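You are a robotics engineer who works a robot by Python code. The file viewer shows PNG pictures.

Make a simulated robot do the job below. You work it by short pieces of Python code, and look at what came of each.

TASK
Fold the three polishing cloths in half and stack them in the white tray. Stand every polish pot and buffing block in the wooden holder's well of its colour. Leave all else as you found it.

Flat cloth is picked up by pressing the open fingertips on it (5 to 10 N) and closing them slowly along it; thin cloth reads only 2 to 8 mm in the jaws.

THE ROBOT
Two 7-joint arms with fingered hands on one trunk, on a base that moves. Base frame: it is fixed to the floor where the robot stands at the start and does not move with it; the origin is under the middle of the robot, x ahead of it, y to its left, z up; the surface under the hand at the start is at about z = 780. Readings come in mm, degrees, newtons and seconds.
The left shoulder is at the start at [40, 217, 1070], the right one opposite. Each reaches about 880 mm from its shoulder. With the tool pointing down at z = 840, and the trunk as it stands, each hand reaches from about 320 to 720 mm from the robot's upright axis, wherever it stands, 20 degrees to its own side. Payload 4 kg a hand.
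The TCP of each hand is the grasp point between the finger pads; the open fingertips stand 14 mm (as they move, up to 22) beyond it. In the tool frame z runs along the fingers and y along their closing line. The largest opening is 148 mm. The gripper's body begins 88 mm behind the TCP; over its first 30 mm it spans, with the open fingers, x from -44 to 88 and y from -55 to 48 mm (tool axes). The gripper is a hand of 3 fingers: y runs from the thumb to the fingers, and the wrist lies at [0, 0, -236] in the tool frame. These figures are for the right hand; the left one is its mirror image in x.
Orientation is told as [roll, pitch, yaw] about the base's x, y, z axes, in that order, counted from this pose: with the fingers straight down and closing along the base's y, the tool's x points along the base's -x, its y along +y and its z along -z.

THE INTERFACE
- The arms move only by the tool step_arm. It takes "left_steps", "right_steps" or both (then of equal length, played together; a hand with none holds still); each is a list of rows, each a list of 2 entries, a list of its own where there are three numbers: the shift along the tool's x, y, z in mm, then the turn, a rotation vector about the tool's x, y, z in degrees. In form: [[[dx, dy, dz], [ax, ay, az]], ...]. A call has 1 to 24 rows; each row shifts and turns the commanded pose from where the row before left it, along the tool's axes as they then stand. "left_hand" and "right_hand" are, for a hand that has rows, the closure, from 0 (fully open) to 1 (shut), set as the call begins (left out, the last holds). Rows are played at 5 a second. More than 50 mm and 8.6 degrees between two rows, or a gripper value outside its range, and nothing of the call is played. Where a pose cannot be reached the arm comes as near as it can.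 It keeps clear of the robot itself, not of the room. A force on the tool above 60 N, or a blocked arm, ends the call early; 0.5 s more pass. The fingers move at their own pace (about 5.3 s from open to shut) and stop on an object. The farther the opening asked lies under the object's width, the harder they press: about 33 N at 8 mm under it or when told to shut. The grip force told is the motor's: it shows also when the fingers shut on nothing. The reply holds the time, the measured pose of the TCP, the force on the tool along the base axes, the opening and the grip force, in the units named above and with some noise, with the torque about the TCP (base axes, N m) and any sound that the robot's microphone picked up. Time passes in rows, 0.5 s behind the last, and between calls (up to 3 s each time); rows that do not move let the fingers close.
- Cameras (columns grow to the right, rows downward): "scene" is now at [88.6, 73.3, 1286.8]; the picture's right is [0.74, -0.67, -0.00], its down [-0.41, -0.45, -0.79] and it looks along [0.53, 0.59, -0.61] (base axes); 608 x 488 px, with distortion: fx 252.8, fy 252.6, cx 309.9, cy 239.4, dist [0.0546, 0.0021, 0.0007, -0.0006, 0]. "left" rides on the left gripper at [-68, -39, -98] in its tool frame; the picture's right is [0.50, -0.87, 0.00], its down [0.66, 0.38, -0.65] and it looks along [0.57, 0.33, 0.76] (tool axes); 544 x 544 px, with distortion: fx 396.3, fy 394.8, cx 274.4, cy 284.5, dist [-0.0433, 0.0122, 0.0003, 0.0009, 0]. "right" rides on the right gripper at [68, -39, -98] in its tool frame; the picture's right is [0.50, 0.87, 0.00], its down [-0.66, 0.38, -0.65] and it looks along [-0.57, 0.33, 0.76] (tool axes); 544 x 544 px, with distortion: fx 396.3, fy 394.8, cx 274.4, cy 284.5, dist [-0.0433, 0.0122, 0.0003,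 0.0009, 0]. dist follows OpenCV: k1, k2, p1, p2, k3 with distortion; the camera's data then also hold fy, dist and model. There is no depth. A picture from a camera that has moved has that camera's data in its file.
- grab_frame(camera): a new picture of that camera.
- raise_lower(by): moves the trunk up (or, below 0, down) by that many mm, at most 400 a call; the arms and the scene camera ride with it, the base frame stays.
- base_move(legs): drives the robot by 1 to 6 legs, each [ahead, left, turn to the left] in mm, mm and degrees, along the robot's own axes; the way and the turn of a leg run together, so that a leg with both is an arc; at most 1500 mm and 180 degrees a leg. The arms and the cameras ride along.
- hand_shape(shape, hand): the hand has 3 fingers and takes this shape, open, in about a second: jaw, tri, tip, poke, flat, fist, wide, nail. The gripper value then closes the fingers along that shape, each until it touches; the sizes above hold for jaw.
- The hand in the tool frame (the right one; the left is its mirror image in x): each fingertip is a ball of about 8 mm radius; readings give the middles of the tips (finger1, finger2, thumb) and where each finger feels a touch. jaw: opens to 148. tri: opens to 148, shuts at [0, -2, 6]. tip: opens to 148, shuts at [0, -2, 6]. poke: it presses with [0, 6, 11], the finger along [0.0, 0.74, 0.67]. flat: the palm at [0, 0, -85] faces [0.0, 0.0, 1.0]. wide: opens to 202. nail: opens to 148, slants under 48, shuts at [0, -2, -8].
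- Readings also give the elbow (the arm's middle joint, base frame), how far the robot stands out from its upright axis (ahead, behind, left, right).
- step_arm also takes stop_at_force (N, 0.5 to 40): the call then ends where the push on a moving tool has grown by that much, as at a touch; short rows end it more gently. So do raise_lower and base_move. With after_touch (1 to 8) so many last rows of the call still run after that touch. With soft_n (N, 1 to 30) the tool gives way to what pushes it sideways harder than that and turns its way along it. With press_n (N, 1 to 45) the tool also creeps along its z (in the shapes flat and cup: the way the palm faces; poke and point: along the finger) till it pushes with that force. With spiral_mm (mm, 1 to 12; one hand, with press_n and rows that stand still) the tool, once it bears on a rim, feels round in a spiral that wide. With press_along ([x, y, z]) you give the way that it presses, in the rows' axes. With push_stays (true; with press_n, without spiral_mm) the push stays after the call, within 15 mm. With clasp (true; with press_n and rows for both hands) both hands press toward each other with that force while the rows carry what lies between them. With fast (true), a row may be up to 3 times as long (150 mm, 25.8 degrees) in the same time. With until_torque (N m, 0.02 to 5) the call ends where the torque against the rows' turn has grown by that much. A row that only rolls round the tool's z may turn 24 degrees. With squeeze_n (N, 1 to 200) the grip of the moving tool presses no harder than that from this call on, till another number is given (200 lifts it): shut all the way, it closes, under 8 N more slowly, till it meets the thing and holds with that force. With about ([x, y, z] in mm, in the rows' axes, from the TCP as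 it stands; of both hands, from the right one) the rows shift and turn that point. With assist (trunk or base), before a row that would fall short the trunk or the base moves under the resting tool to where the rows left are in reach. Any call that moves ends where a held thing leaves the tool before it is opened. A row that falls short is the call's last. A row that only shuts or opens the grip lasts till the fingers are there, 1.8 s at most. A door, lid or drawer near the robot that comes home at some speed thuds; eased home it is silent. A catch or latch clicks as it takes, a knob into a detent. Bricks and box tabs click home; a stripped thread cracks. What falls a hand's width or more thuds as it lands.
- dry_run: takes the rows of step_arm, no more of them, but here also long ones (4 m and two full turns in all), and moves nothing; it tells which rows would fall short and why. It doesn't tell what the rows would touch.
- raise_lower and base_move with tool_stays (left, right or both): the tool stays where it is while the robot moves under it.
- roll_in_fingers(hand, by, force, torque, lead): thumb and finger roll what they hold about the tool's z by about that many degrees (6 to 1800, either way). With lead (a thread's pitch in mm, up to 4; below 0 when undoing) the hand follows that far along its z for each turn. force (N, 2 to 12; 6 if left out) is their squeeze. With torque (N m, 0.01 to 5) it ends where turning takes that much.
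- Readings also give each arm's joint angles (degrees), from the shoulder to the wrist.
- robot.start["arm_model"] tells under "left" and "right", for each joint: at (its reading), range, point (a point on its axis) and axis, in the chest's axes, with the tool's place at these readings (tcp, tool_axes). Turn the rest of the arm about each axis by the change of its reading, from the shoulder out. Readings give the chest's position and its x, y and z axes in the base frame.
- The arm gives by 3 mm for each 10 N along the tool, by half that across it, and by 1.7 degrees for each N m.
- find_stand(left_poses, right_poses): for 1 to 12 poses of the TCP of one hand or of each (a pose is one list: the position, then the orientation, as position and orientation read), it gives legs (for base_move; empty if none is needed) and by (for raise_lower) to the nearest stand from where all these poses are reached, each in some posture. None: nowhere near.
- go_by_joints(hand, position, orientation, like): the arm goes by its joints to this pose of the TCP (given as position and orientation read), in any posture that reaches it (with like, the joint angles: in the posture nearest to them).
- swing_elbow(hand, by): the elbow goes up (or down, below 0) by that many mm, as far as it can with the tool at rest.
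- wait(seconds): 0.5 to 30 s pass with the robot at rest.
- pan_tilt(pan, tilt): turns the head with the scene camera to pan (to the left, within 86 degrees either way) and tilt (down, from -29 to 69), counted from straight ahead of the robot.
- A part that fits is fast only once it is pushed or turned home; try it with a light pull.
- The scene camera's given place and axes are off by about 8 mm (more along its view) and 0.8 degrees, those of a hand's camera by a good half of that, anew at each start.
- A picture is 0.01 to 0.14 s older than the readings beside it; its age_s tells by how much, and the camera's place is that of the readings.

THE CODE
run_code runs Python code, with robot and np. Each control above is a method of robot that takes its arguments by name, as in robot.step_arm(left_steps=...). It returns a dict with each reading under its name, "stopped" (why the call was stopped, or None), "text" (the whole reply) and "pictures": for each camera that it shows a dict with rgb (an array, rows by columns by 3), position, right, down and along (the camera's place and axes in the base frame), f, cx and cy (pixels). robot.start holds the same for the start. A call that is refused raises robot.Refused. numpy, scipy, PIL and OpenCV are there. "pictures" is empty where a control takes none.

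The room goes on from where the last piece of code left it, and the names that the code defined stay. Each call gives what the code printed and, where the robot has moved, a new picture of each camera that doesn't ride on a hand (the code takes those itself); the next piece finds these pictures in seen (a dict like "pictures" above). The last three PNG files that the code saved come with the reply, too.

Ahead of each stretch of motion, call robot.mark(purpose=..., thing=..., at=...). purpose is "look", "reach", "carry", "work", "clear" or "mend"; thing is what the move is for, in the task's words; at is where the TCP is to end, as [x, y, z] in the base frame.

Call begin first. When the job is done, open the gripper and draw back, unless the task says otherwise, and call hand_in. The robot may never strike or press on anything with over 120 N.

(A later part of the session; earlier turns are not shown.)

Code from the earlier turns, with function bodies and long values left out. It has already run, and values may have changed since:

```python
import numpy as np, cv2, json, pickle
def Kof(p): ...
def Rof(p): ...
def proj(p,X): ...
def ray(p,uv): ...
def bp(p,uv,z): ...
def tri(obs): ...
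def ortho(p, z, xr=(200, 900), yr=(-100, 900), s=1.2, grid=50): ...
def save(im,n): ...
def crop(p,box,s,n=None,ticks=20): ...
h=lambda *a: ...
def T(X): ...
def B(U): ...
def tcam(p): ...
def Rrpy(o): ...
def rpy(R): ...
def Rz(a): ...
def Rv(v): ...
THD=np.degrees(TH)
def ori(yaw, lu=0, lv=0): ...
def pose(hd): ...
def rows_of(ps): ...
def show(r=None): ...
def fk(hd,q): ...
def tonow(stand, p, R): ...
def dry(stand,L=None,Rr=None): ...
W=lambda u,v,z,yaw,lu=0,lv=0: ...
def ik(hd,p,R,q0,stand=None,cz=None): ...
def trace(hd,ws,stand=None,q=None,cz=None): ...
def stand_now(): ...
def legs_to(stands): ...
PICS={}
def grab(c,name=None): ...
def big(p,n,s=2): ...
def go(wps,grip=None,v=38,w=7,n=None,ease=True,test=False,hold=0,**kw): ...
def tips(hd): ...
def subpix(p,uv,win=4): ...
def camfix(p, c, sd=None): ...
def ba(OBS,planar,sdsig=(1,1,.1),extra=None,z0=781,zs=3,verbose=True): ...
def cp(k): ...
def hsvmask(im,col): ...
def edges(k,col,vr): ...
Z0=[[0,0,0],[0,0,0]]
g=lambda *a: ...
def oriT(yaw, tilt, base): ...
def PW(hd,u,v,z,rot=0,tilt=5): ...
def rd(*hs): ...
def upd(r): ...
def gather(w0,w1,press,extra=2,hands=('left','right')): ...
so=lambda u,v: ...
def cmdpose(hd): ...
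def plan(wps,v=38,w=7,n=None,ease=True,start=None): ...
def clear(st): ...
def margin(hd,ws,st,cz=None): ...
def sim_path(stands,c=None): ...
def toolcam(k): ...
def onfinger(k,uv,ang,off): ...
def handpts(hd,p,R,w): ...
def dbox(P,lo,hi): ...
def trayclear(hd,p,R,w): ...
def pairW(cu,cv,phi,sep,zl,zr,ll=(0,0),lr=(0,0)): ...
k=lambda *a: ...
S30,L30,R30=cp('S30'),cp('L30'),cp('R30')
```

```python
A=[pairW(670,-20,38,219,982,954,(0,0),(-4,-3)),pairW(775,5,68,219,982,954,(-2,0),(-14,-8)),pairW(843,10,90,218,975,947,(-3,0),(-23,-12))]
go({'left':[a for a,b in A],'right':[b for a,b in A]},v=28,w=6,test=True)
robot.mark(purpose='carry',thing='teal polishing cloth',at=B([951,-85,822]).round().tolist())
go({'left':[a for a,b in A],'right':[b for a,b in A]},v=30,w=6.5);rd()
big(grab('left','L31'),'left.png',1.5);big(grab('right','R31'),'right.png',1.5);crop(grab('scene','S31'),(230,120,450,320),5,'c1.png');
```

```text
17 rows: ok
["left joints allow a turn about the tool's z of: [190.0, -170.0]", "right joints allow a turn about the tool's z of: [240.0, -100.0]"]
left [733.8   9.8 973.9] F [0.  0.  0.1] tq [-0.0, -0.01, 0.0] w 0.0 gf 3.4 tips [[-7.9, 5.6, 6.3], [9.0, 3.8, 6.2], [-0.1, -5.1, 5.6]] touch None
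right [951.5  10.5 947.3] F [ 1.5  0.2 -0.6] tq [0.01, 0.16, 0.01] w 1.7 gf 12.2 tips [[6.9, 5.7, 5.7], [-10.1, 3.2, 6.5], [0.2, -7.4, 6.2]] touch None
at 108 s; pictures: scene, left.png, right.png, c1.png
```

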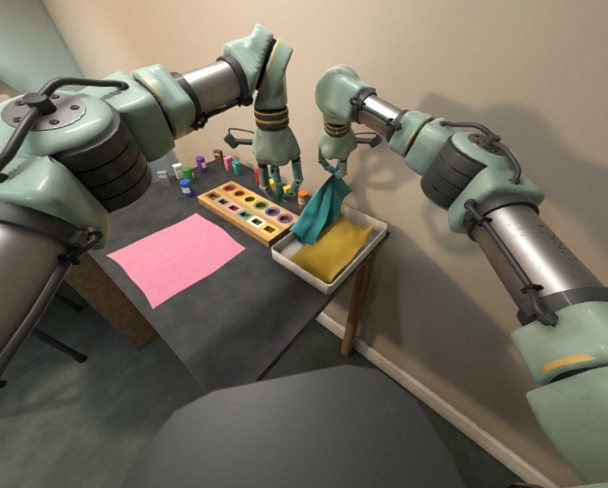

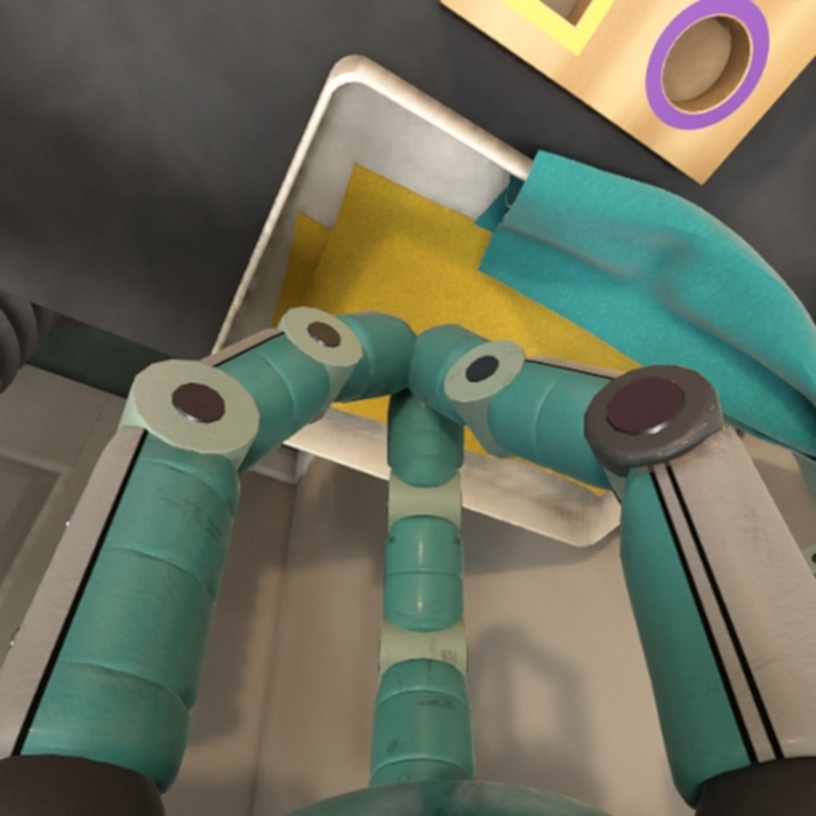

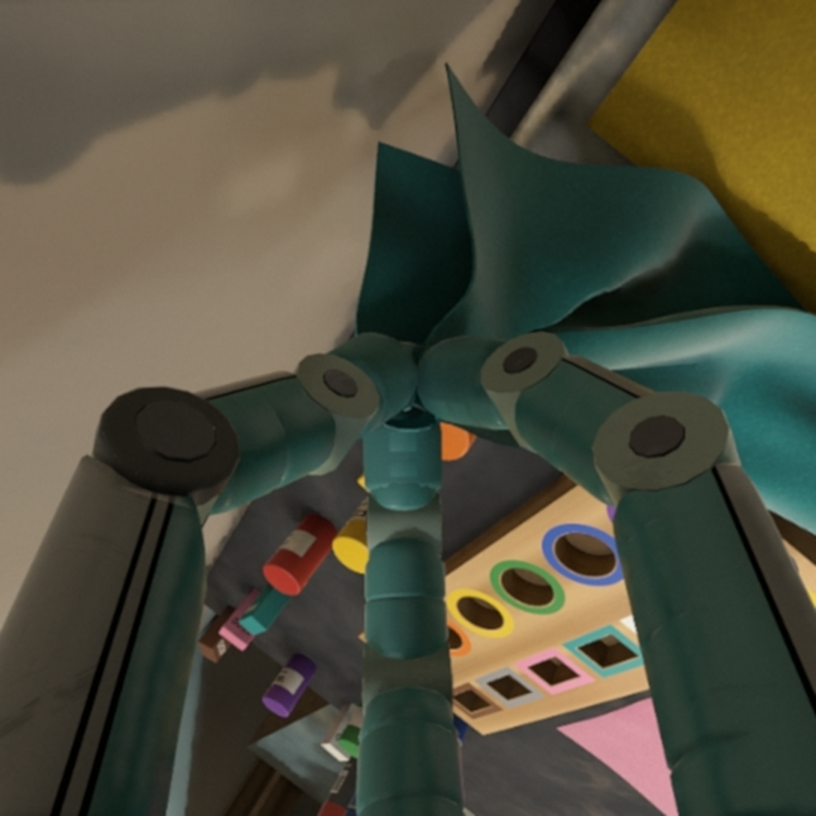

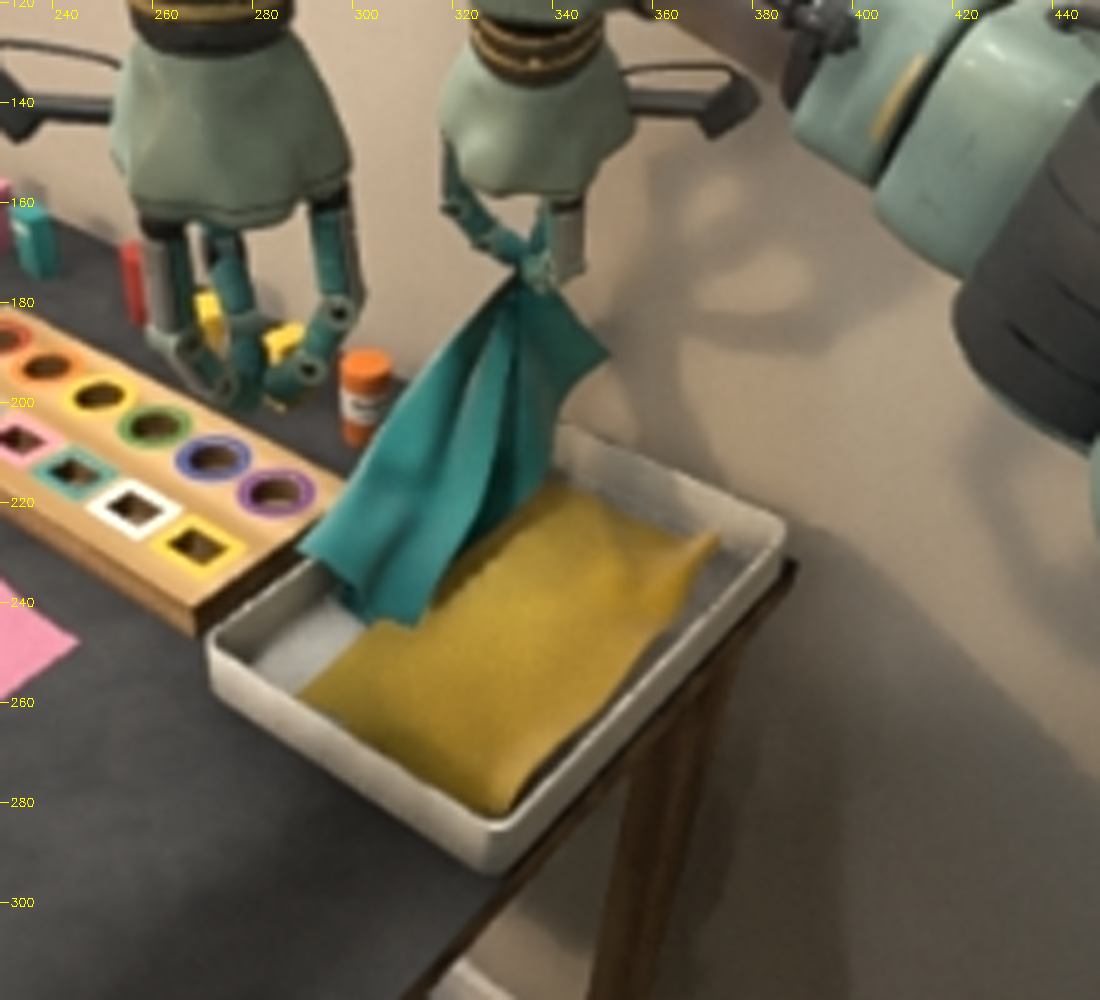

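```python
wp={'left':[W(660,70,985,130),W(540,150,985,100),W(470,190,975,85)],'right':[W(900,5,1035,85,-21,-13),W(815,-5,1112,70,-17,-13),W(600,-50,1125,30,-3,-6)]}
go(wp,test=True)
robot.mark(purpose='mend',thing='teal polishing cloth',at=B([600,-50,1125]).round().tolist())
go(wp,grip={'left':1-60/148},v=30,w=6);show()
upd(robot.wait(seconds=1))
big(grab('left','L32'),'left.png',1.5);big(grab('right','R32'),'right.png',1.5);crop(grab('scene','S32'),(130,70,410,350),4,'c1.png');
```

```text
15 rows: ok
["left joints allow a turn about the tool's z of: [110.0, -250.0]", "right joints allow a turn about the tool's z of: [140.0, -240.0]"]
left T [469.4 189.6 973.9] rpyT [-0.1  0.1 85.3] F [-0.3, -0.2, 0.6] w 59.1 gf 0.0 q [ 113.   39. -105.   76. -111.  115.  -57.] elb [ 205.   91. 1184.]
right T [ 600.6  -50.1 1126.6] rpyT [ 4.  -5.3 29.7] F [1.2, 0.8, 0.7] w 1.4 gf 11.7 q [ 131.    6.  -97.   76.  162. -115.   37.] elb [ 701. -330. 1306.]
base [ 322.4 -428.4] 49.9 chest z 1069.7 stopped None t 112.4
at 115 s; pictures: scene, left.png, right.png, c1.png
```

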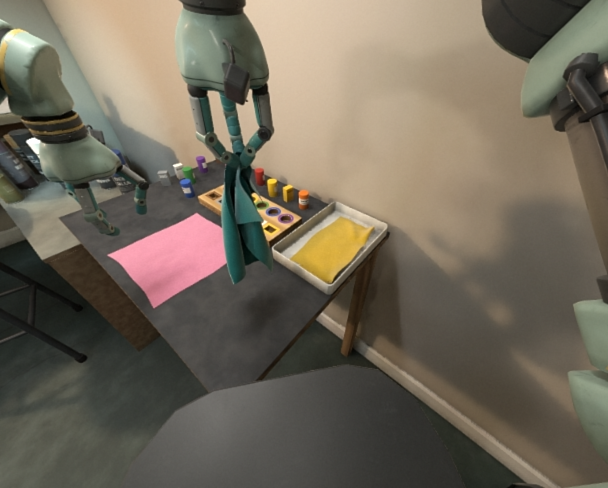

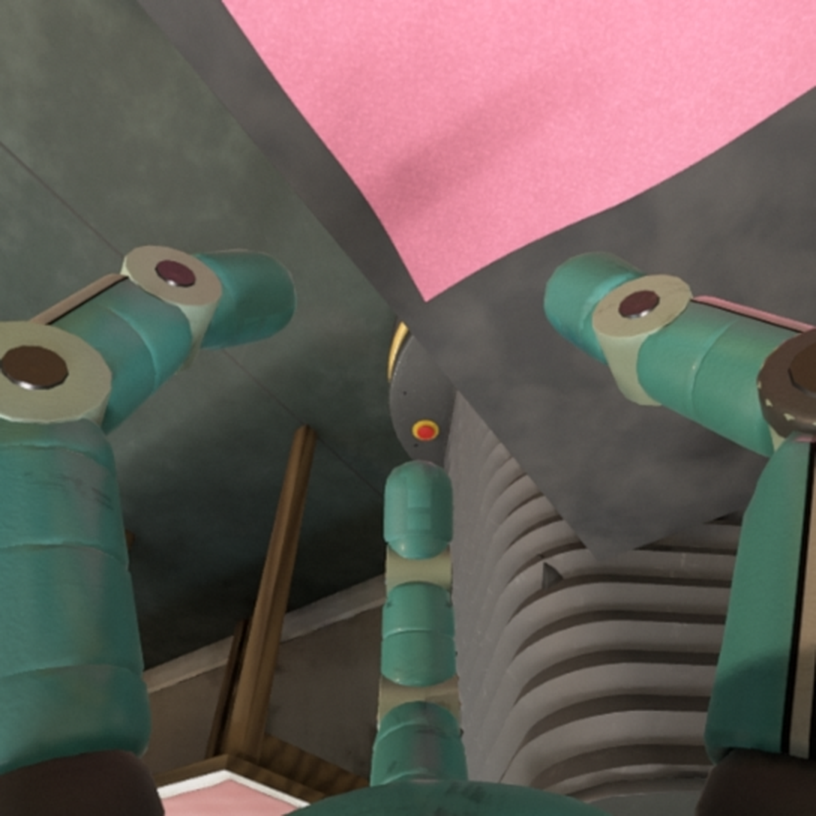

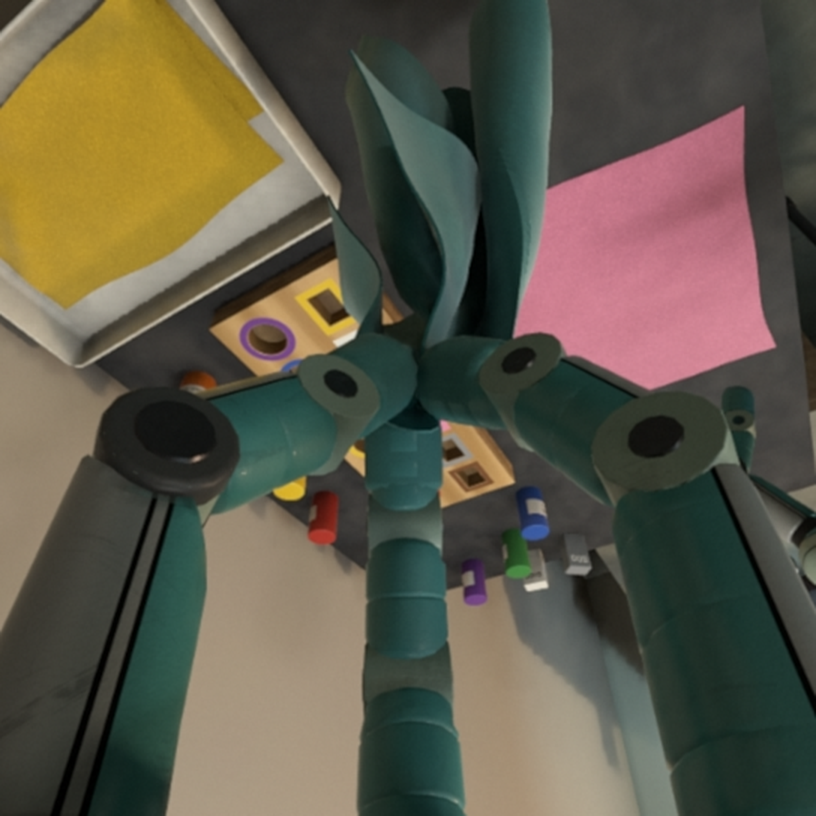

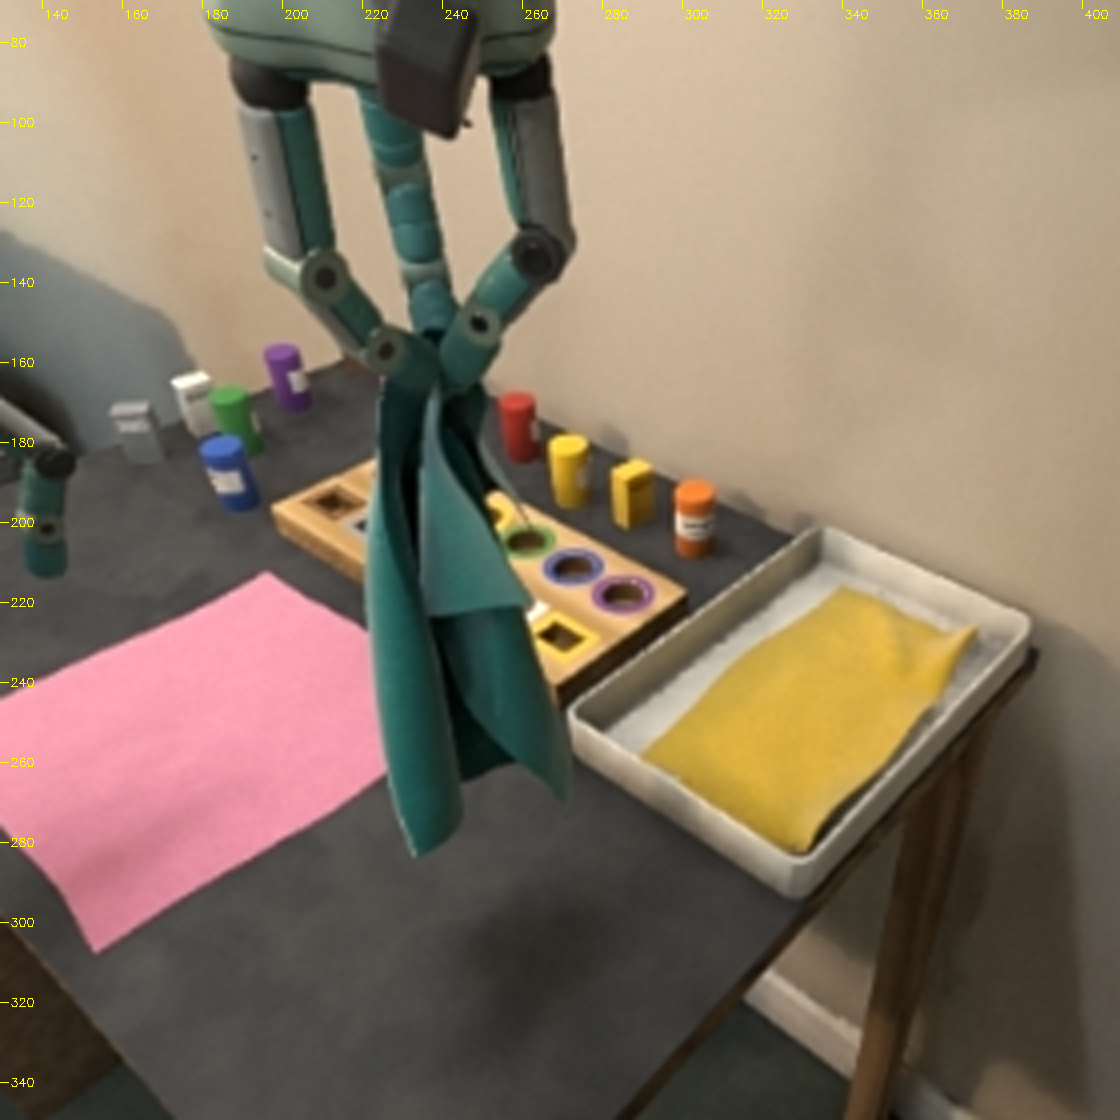

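```python
S32,R32=cp('S32'),cp('R32')
print(tips('right').mean(0),T(S32['position']))
for n,ob in {'rn':[(S32,(262.2,221)),(R32,g(351,49))],'rf':[(S32,(262,203)),(R32,g(329,200))],'rn turn':[(S32,(236.5,223.5)),(R32,g(478,165))],'lf':[(S32,(271,270.5)),(R32,g(360,36))],'ln?':[(S32,(233.5,283.5)),(R32,g(520,-40))]}.items():
    X,e=tri(ob);print(n,T(X),e)
crop(PICS['S32'],(205,150,295,295),7,'c1.png',10);crop(PICS['R32'],(190,0,400,260),4,'c2.png');
```

```text
[ 601.3  -48.4 1120.4] [ 392.6 -348.  1283.5]
rn [ 589.1  -94.6 1035.2] [1.8, 1.8]
rf [ 616.3  -65.6 1042. ] [1.7, 1.7]
rn turn [ 577.3  -37.2 1006.7] [1.0, 1.0]
lf [613.3 -67.9 874.3] [1.5, 1.5]
ln? [532.6 -61.5 905.4] [4.0, 4.0]
at 115 s; pictures: c1.png, c2.png
```

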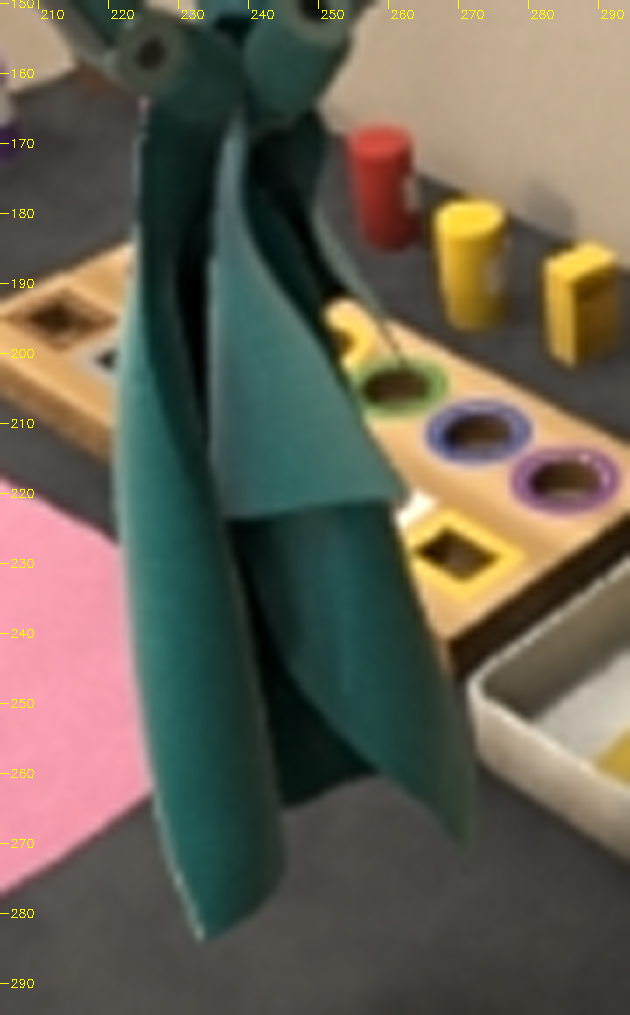

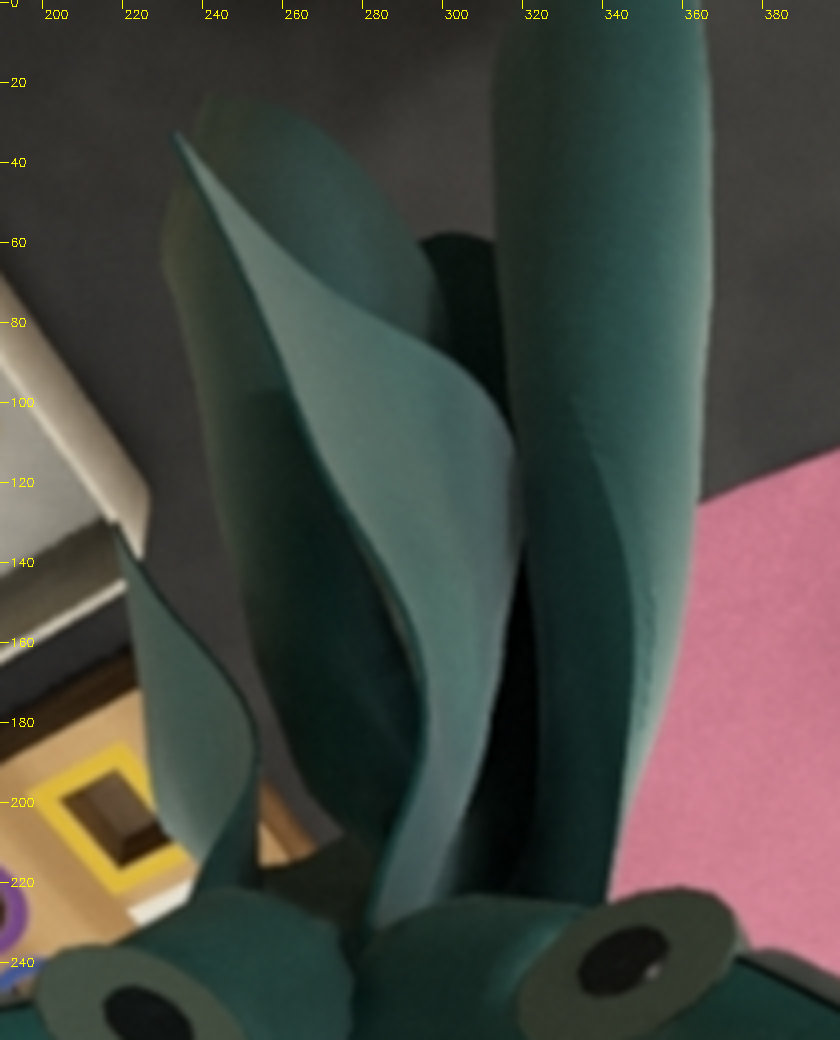

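```python
def HZ(u,v,z,az,el=0,roll=0):
    # tool z points toward table azimuth az, el deg below level; roll 0: tool x up, tool y to the right of the approach
    a=np.radians(az);zc=np.array([np.cos(a),np.sin(a),0]);y=np.array([np.sin(a),-np.cos(a),0]);x=np.cross(y,zc)
    R=np.c_[x,y,zc];R=R@Rv([0,-el,0])@Rv([0,0,roll]);return B([u,v,z]),Rz(THD)@R
print(T(HZ(0,0,0,0,30)[1].T).round(2))
wp={'left':[HZ(480,140,990,-30,55),HZ(520,62,1016,-12,8)],'right':[W(622,-5,1112,-25,-3,-7),W(635,35,1104,-80,-3,-8)]}
go(wp,test=True);trace('left',wp['left']);trace('right',wp['right']);
```

```text
[[ 0.5 -0.   0.9]
 [-0.  -1.   0. ]
 [ 0.9  0.  -0.5]]
20 rows: ok
left [480. 140. 990.] q [102.  55. -87.  87. -86.  94.  15.] err 0.0 elb [ 113.  100. 1119.] wr [ 363.  208. 1183.]
left [ 520.   62. 1016.] q [ 70.  71. -70. 119. -50.  22.  34.] err 0.0 elb [  16.   68. 1031.] wr [ 292.  111. 1049.]
right [ 622.   -5. 1112.] q [ 131.   -0. -109.   63.  164. -107.   77.] err 0.0 elb [ 672. -303. 1304.] wr [ 610.  -34. 1346.]
right [ 635.   35. 1104.] q [ 127.   -6. -110.   49.  164. -110.  126.] err 0.0 elb [ 653. -269. 1279.] wr [ 623.    2. 1337.]
at 115 s; pictures: scene
```

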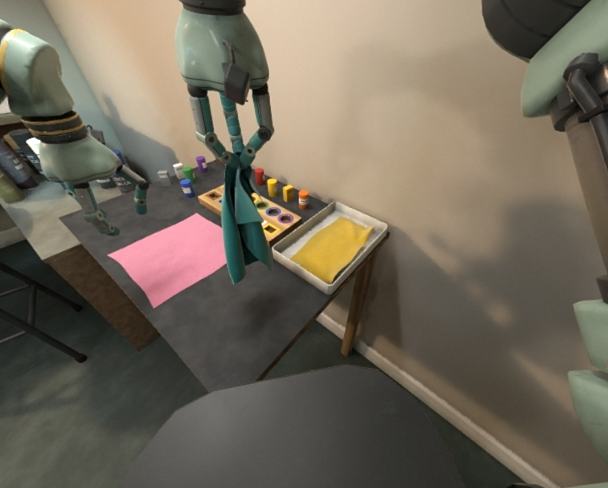

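```python
robot.mark(purpose='mend',thing='teal polishing cloth',at=B([605,45,1015]).round().tolist())
go(wp,grip={'left':1-46/148},v=30,w=6.5);show()
upd(robot.wait(seconds=.5))
big(grab('left','L33'),'left.png',1.5);big(grab('right','R33'),'right.png',1.5);crop(grab('scene','S33'),(70,70,330,320),4,'c1.png');
```

```text
["left joints allow a turn about the tool's z of: [220.0, -230.0]", "right joints allow a turn about the tool's z of: [40.0, -340.0]"]
left T [ 518.9   62.3 1016.1] rpyT [ -0.4  82.  167.6] F [-0.4, 1.3, 1.5] w 45.9 gf 0.1 q [ 61.  70. -58. 120. -62.  26.  43.] elb [  16.   65. 1011.]
right T [ 635.3   35.3 1103.8] rpyT [  4.6   7.4 -79.4] F [0.9, 0.0, -0.3] w 1.4 gf 12.1 q [ 122.   -3.  -95.   51.  155. -120.  136.] elb [ 671. -267. 1258.]
base [ 322.4 -428.4] 49.9 chest z 1069.0 stopped None t 119.4
at 120 s; pictures: scene, left.png, right.png, c1.png
```

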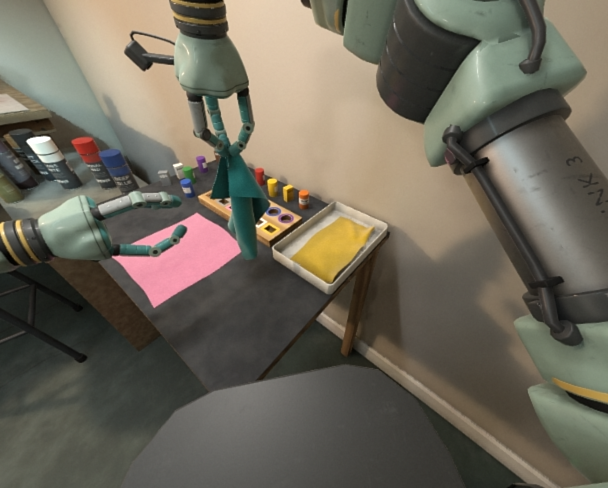

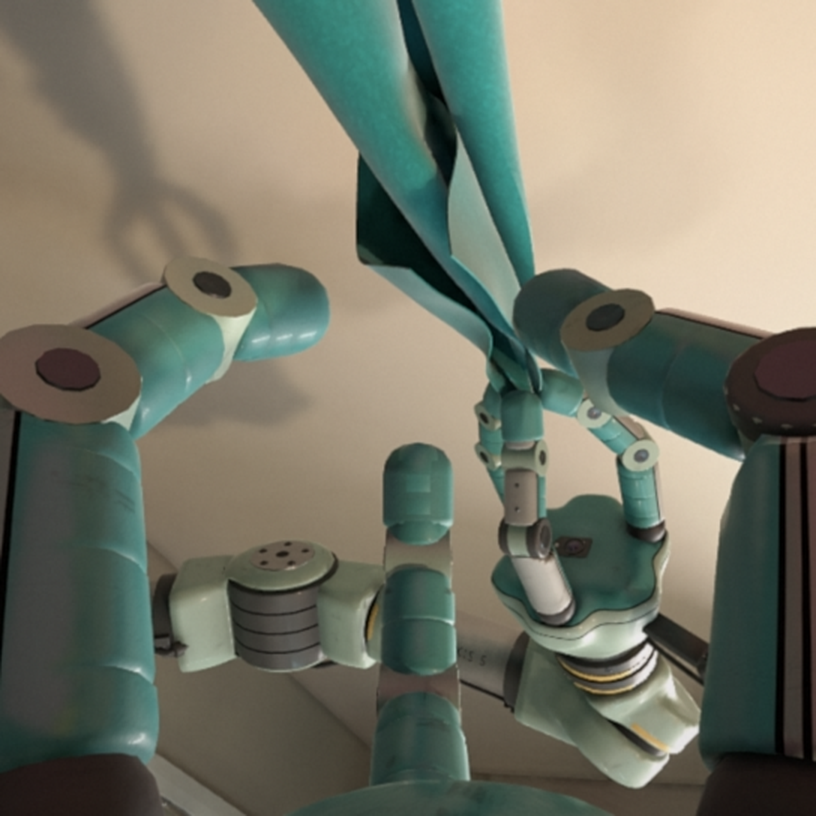

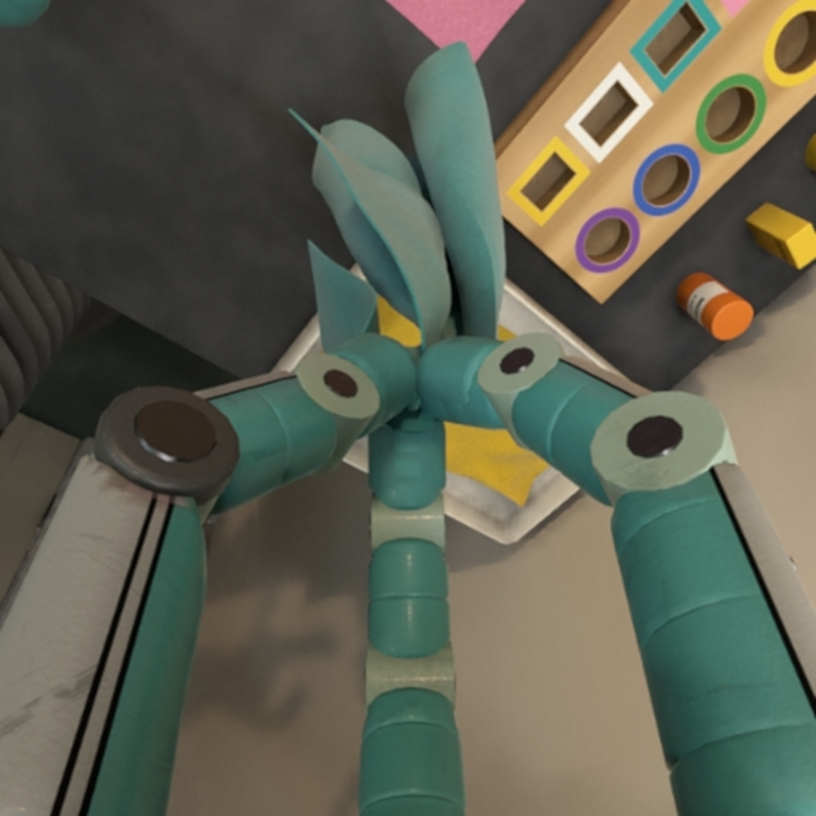

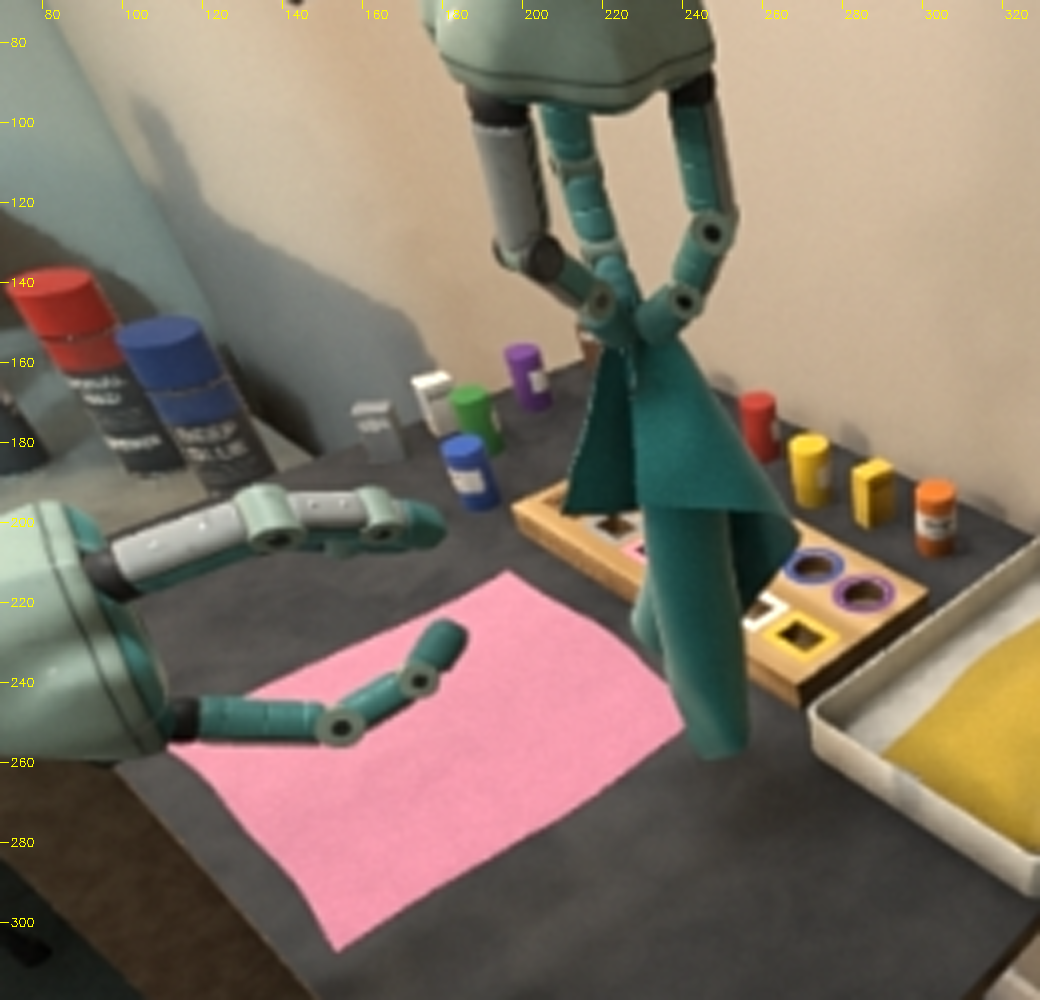

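```python
S33,R33,L33=cp('S33'),cp('R33'),cp('L33')
for n,ob in {'rn':[(S33,(210.3,198)),(R33,g(289,109)),(L33,g(452,258))],'rf':[(S33,(229,196)),(R33,g(308,240)),(L33,g(359,262))]}.items():
    X,e=tri(ob);print(n,T(X),e)
def edge3(pa,ptsa,pb,ptsb):
    # match points of one edge seen in two pictures
    pb_=np.array(ptsb,float);t=np.linspace(0,len(pb_)-1,200);dense=np.c_[np.interp(t,range(len(pb_)),pb_[:,0]),np.interp(t,range(len(pb_)),pb_[:,1])]
    for uv in ptsa:
        res=[tri([(pa,uv),(pb,q)]) for q in dense];i=np.argmin([sum(e) for X,e in res]);print(T(res[i][0]),res[i][1])
edge3(L33,[g(448,225),g(450,190),g(456,150)],S33,[(210.3,198),(220,198),(229,197.5),(240,197)])
edge3(R33,[g(320,138),g(360,195),g(400,270)],L33,[g(452,258),g(480,290),g(510,328),g(533,365)])
crop(PICS['L33'],(220,60,380,280),5,'c1.png');
```

```text
rn [ 586.9   55.6 1012.5] [1.8, 1.7, 0.7]
rf [ 610.1   23.6 1011.6] [6.9, 3.9, 9.1]
[ 600.    55.  1006.5] [0.0, 0.0]
[613.3  56.1 999.7] [0.0, 0.0]
[628.8  59.  991.8] [0.0, 0.0]
[ 593.8   58.8 1038.9] [0.0, 0.0]
[ 608.2   54.9 1049. ] [0.6, 0.6]
[ 626.2   48.1 1058. ] [0.2, 0.2]
at 120 s; pictures: c1.png
```

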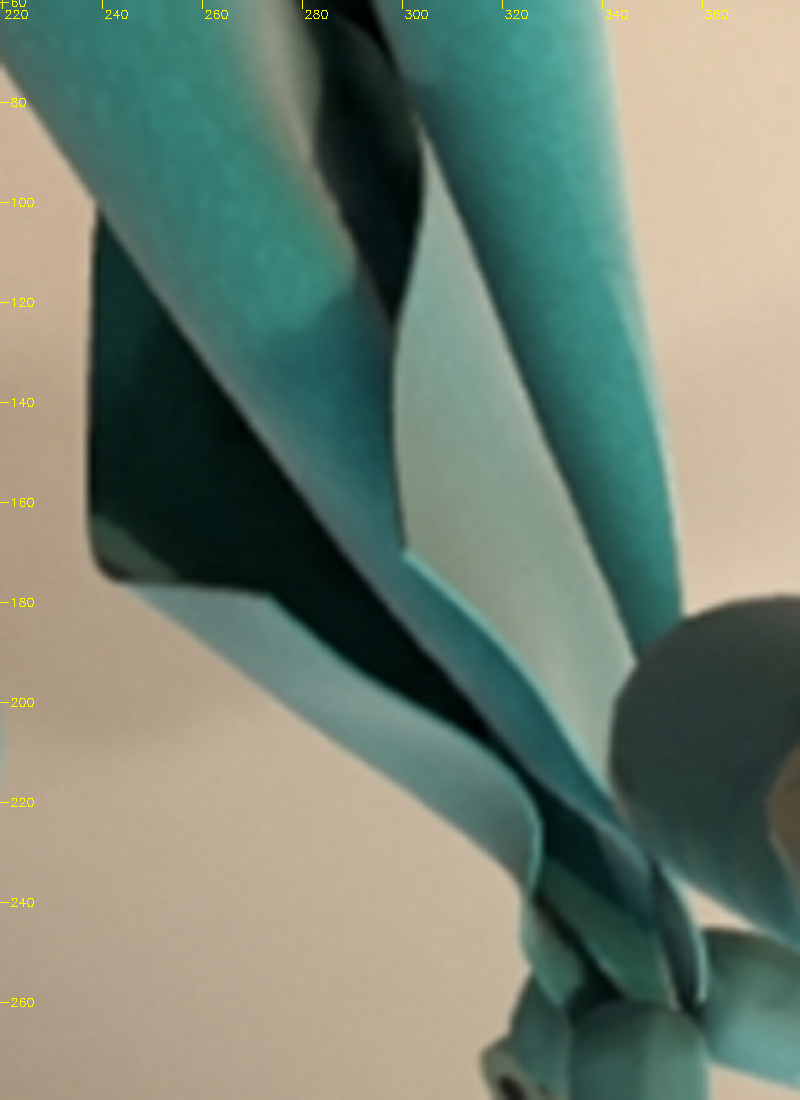

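```python
X,e=tri([(S33,(229,196)),(R33,g(308,240)),(L33,(273,179))]);print(T(X),e)
X,e=tri([(R33,g(308,240)),(L33,(273,179))]);print(T(X),e)
edge3(L33,[(290,193),(315,208),(327,225)],R33,[g(308,240),g(345,272),g(375,292),g(379,330)])
edge3(L33,[(255,177),(240,173),(238,140)],S33,[(229,196),(250,197),(262,198),(268,204),(256,224)])
```

```text
[ 611.6   29.2 1016.9] [1.1, 1.0, 1.3]
[ 610.9   29.8 1017.5] [0.9, 0.9]
[ 618.7   31.8 1030.7] [0.0, 0.0]
[ 628.    36.8 1048.4] [0.0, 0.0]
[ 623.8   40.1 1059.5] [0.0, 0.0]
[ 623.4   15.6 1015.4] [0.0, 0.0]
[ 639.2   -0.3 1013.2] [0.0, 0.0]
[664.7  -2.9 999. ] [0.0, 0.0]
at 120 s; pictures: none, as the robot has not moved
```

```python
robot.mark(purpose='mend',thing='teal polishing cloth',at=B([599,53,1017]).round().tolist())
go({'left':[HZ(565,55,1017,-6,5),HZ(599,53,1017,-4,4)]},grip={'left':1-30/148},v=16);rd('left')
grab('left','L34');grab('right','R34')
go({'left':[HZ(599,54,1017,-4,4)]},grip={'left':1},n=1,hold=9,squeeze_n=15);rd()
grab('left','L35');grab('right','R35')
save(np.vstack([np.hstack([PICS['L34']['rgb'],PICS['R34']['rgb']]),np.hstack([PICS['L35']['rgb'],PICS['R35']['rgb']])]),'m.png')
crop(grab('scene','S35'),(140,130,290,280),6,'c1.png');
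```

```text
["left joints allow a turn about the tool's z of: [320.0, -150.0]"]
left [ 598.6   53.  1017.1] F [-0.7  1.3  1.5] tq [0.09, 0.31, -0.29] w 29.7 gf 0.1 tips [[-19.9, 11.9, 6.9], [19.6, 11.3, 6.1], [-0.3, -23.2, 6.3]] touch None
["left joints allow a turn about the tool's z of: [320.0, -150.0]"]
left [ 599.1   54.1 1017.2] F [-0.   1.4  1.7] tq [0.09, 0.26, -0.33] w 0.0 gf 14.8 tips [[-4.9, 4.2, 8.4], [5.1, 4.6, 8.6], [-0.5, -7.9, 8.2]] touch None
right [ 635.3   35.4 1103.7] F [ 0.7  0.3 -0.8] tq [-0.02, 0.15, 0.03] w 1.4 gf 11.9 tips [[6.5, 5.3, 6.4], [-10.2, 4.2, 8.3], [0.2, -7.4, 6.2]] touch None
at 126 s; pictures: scene, m.png, c1.png
```

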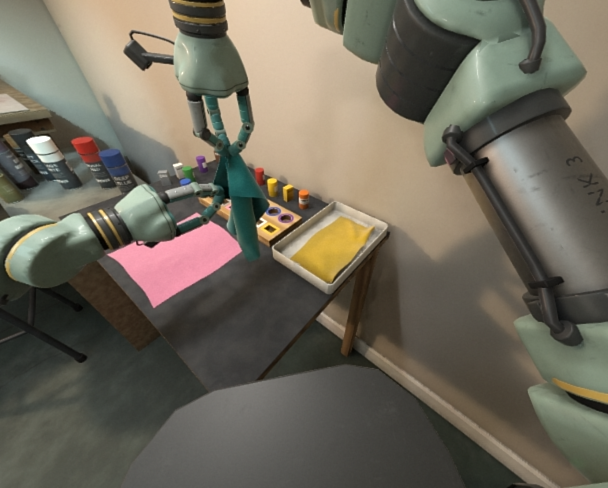

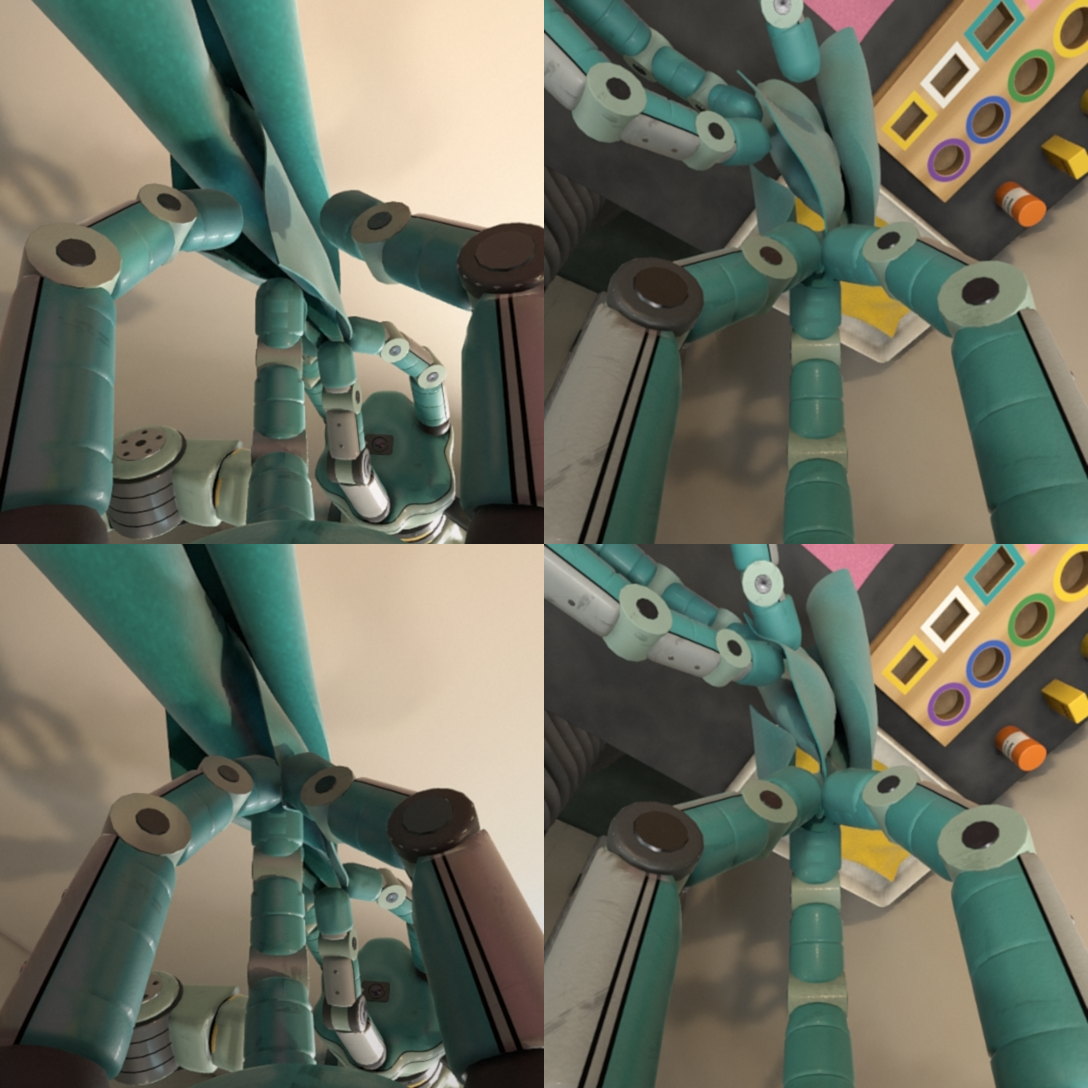

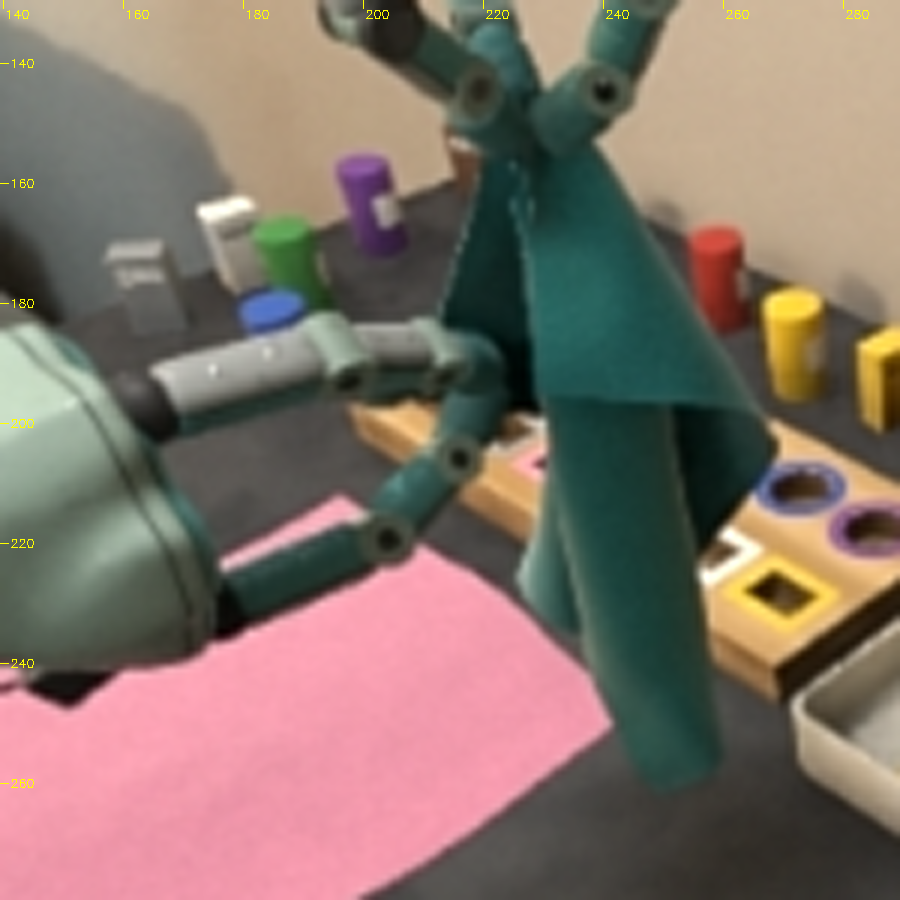

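```python
wp={'left':[HZ(590,60,1022,-6,6),HZ(575,55,1090,-10,20),HZ(570,40,1135,-12,35)],'right':[W(665,-15,1118,-72,-2,-8),HZ(715,-75,1040,140,62),HZ(715,-85,945,135,35)]}
go(wp,test=True);trace('right',wp['right']);trace('left',wp['left'])
robot.mark(purpose='mend',thing='teal polishing cloth',at=B([570,40,1135]).round().tolist())
upd(robot.step_arm(right_steps=[Z0]*3,right_hand=1-40/148))
go(wp,v=26,w=6);show()
upd(robot.wait(seconds=1))
big(grab('left','L36'),'left.png',1.5);big(grab('right','R36'),'right.png',1.5);crop(grab('scene','S36'),(90,70,370,330),4,'c1.png');
```

```text
13 rows: ok
right [ 665.  -15. 1118.] q [ 123.    6.  -93.   63.  156. -121.  132.] err 0.0 elb [ 719. -306. 1265.] wr [ 657.  -48. 1351.]
right [ 715.  -75. 1040.] q [  99.   31.  -70.   85.  147. -111.   96.] err 0.0 elb [ 845. -394. 1128.] wr [ 800. -146. 1248.]
right [715. -85. 945.] q [ 67.  43. -52. 100. 131. -80.  77.] err 0.0 elb [ 862. -480.  975.] wr [ 851. -221. 1080.]
left [ 590.   60. 1022.] q [  69.   59.  -67.  119. -106.   18.   91.] err 0.0 elb [  80.   90. 1006.] wr [ 357.   84. 1047.]
left [ 575.   55. 1090.] q [ 87.  58. -66. 115. -91.  47.  75.] err 0.0 elb [  96.  100. 1070.] wr [ 357.   93. 1171.]
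left [ 570.   40. 1135.] q [104.  51. -71. 106. -91.  72.  69.] err 0.0 elb [ 134.  100. 1141.] wr [ 381.   80. 1270.]
["left joints allow a turn about the tool's z of: [240.0, -100.0]", "right joints allow a turn about the tool's z of: [130.0, -300.0]"]
left T [ 570.    39.3 1135.2] rpyT [  0.1  55.3 168.1] F [-0.4, 1.5, -0.5] w 0.0 gf 15.2 q [110.  52. -79. 107. -85.  66.  70.] elb [ 122.   93. 1160.]
right T [714.  -86.  944.7] rpyT [ -0.1  54.7 -45.4] F [4.6, 0.7, 2.4] w 41.7 gf 0.0 q [ 66.  43. -51. 102. 130. -81.  79.] elb [ 861. -483.  975.]
base [ 322.4 -428.4] 49.9 chest z 1069.4 stopped None t 131.9
at 134 s; pictures: scene, left.png, right.png, c1.png
```

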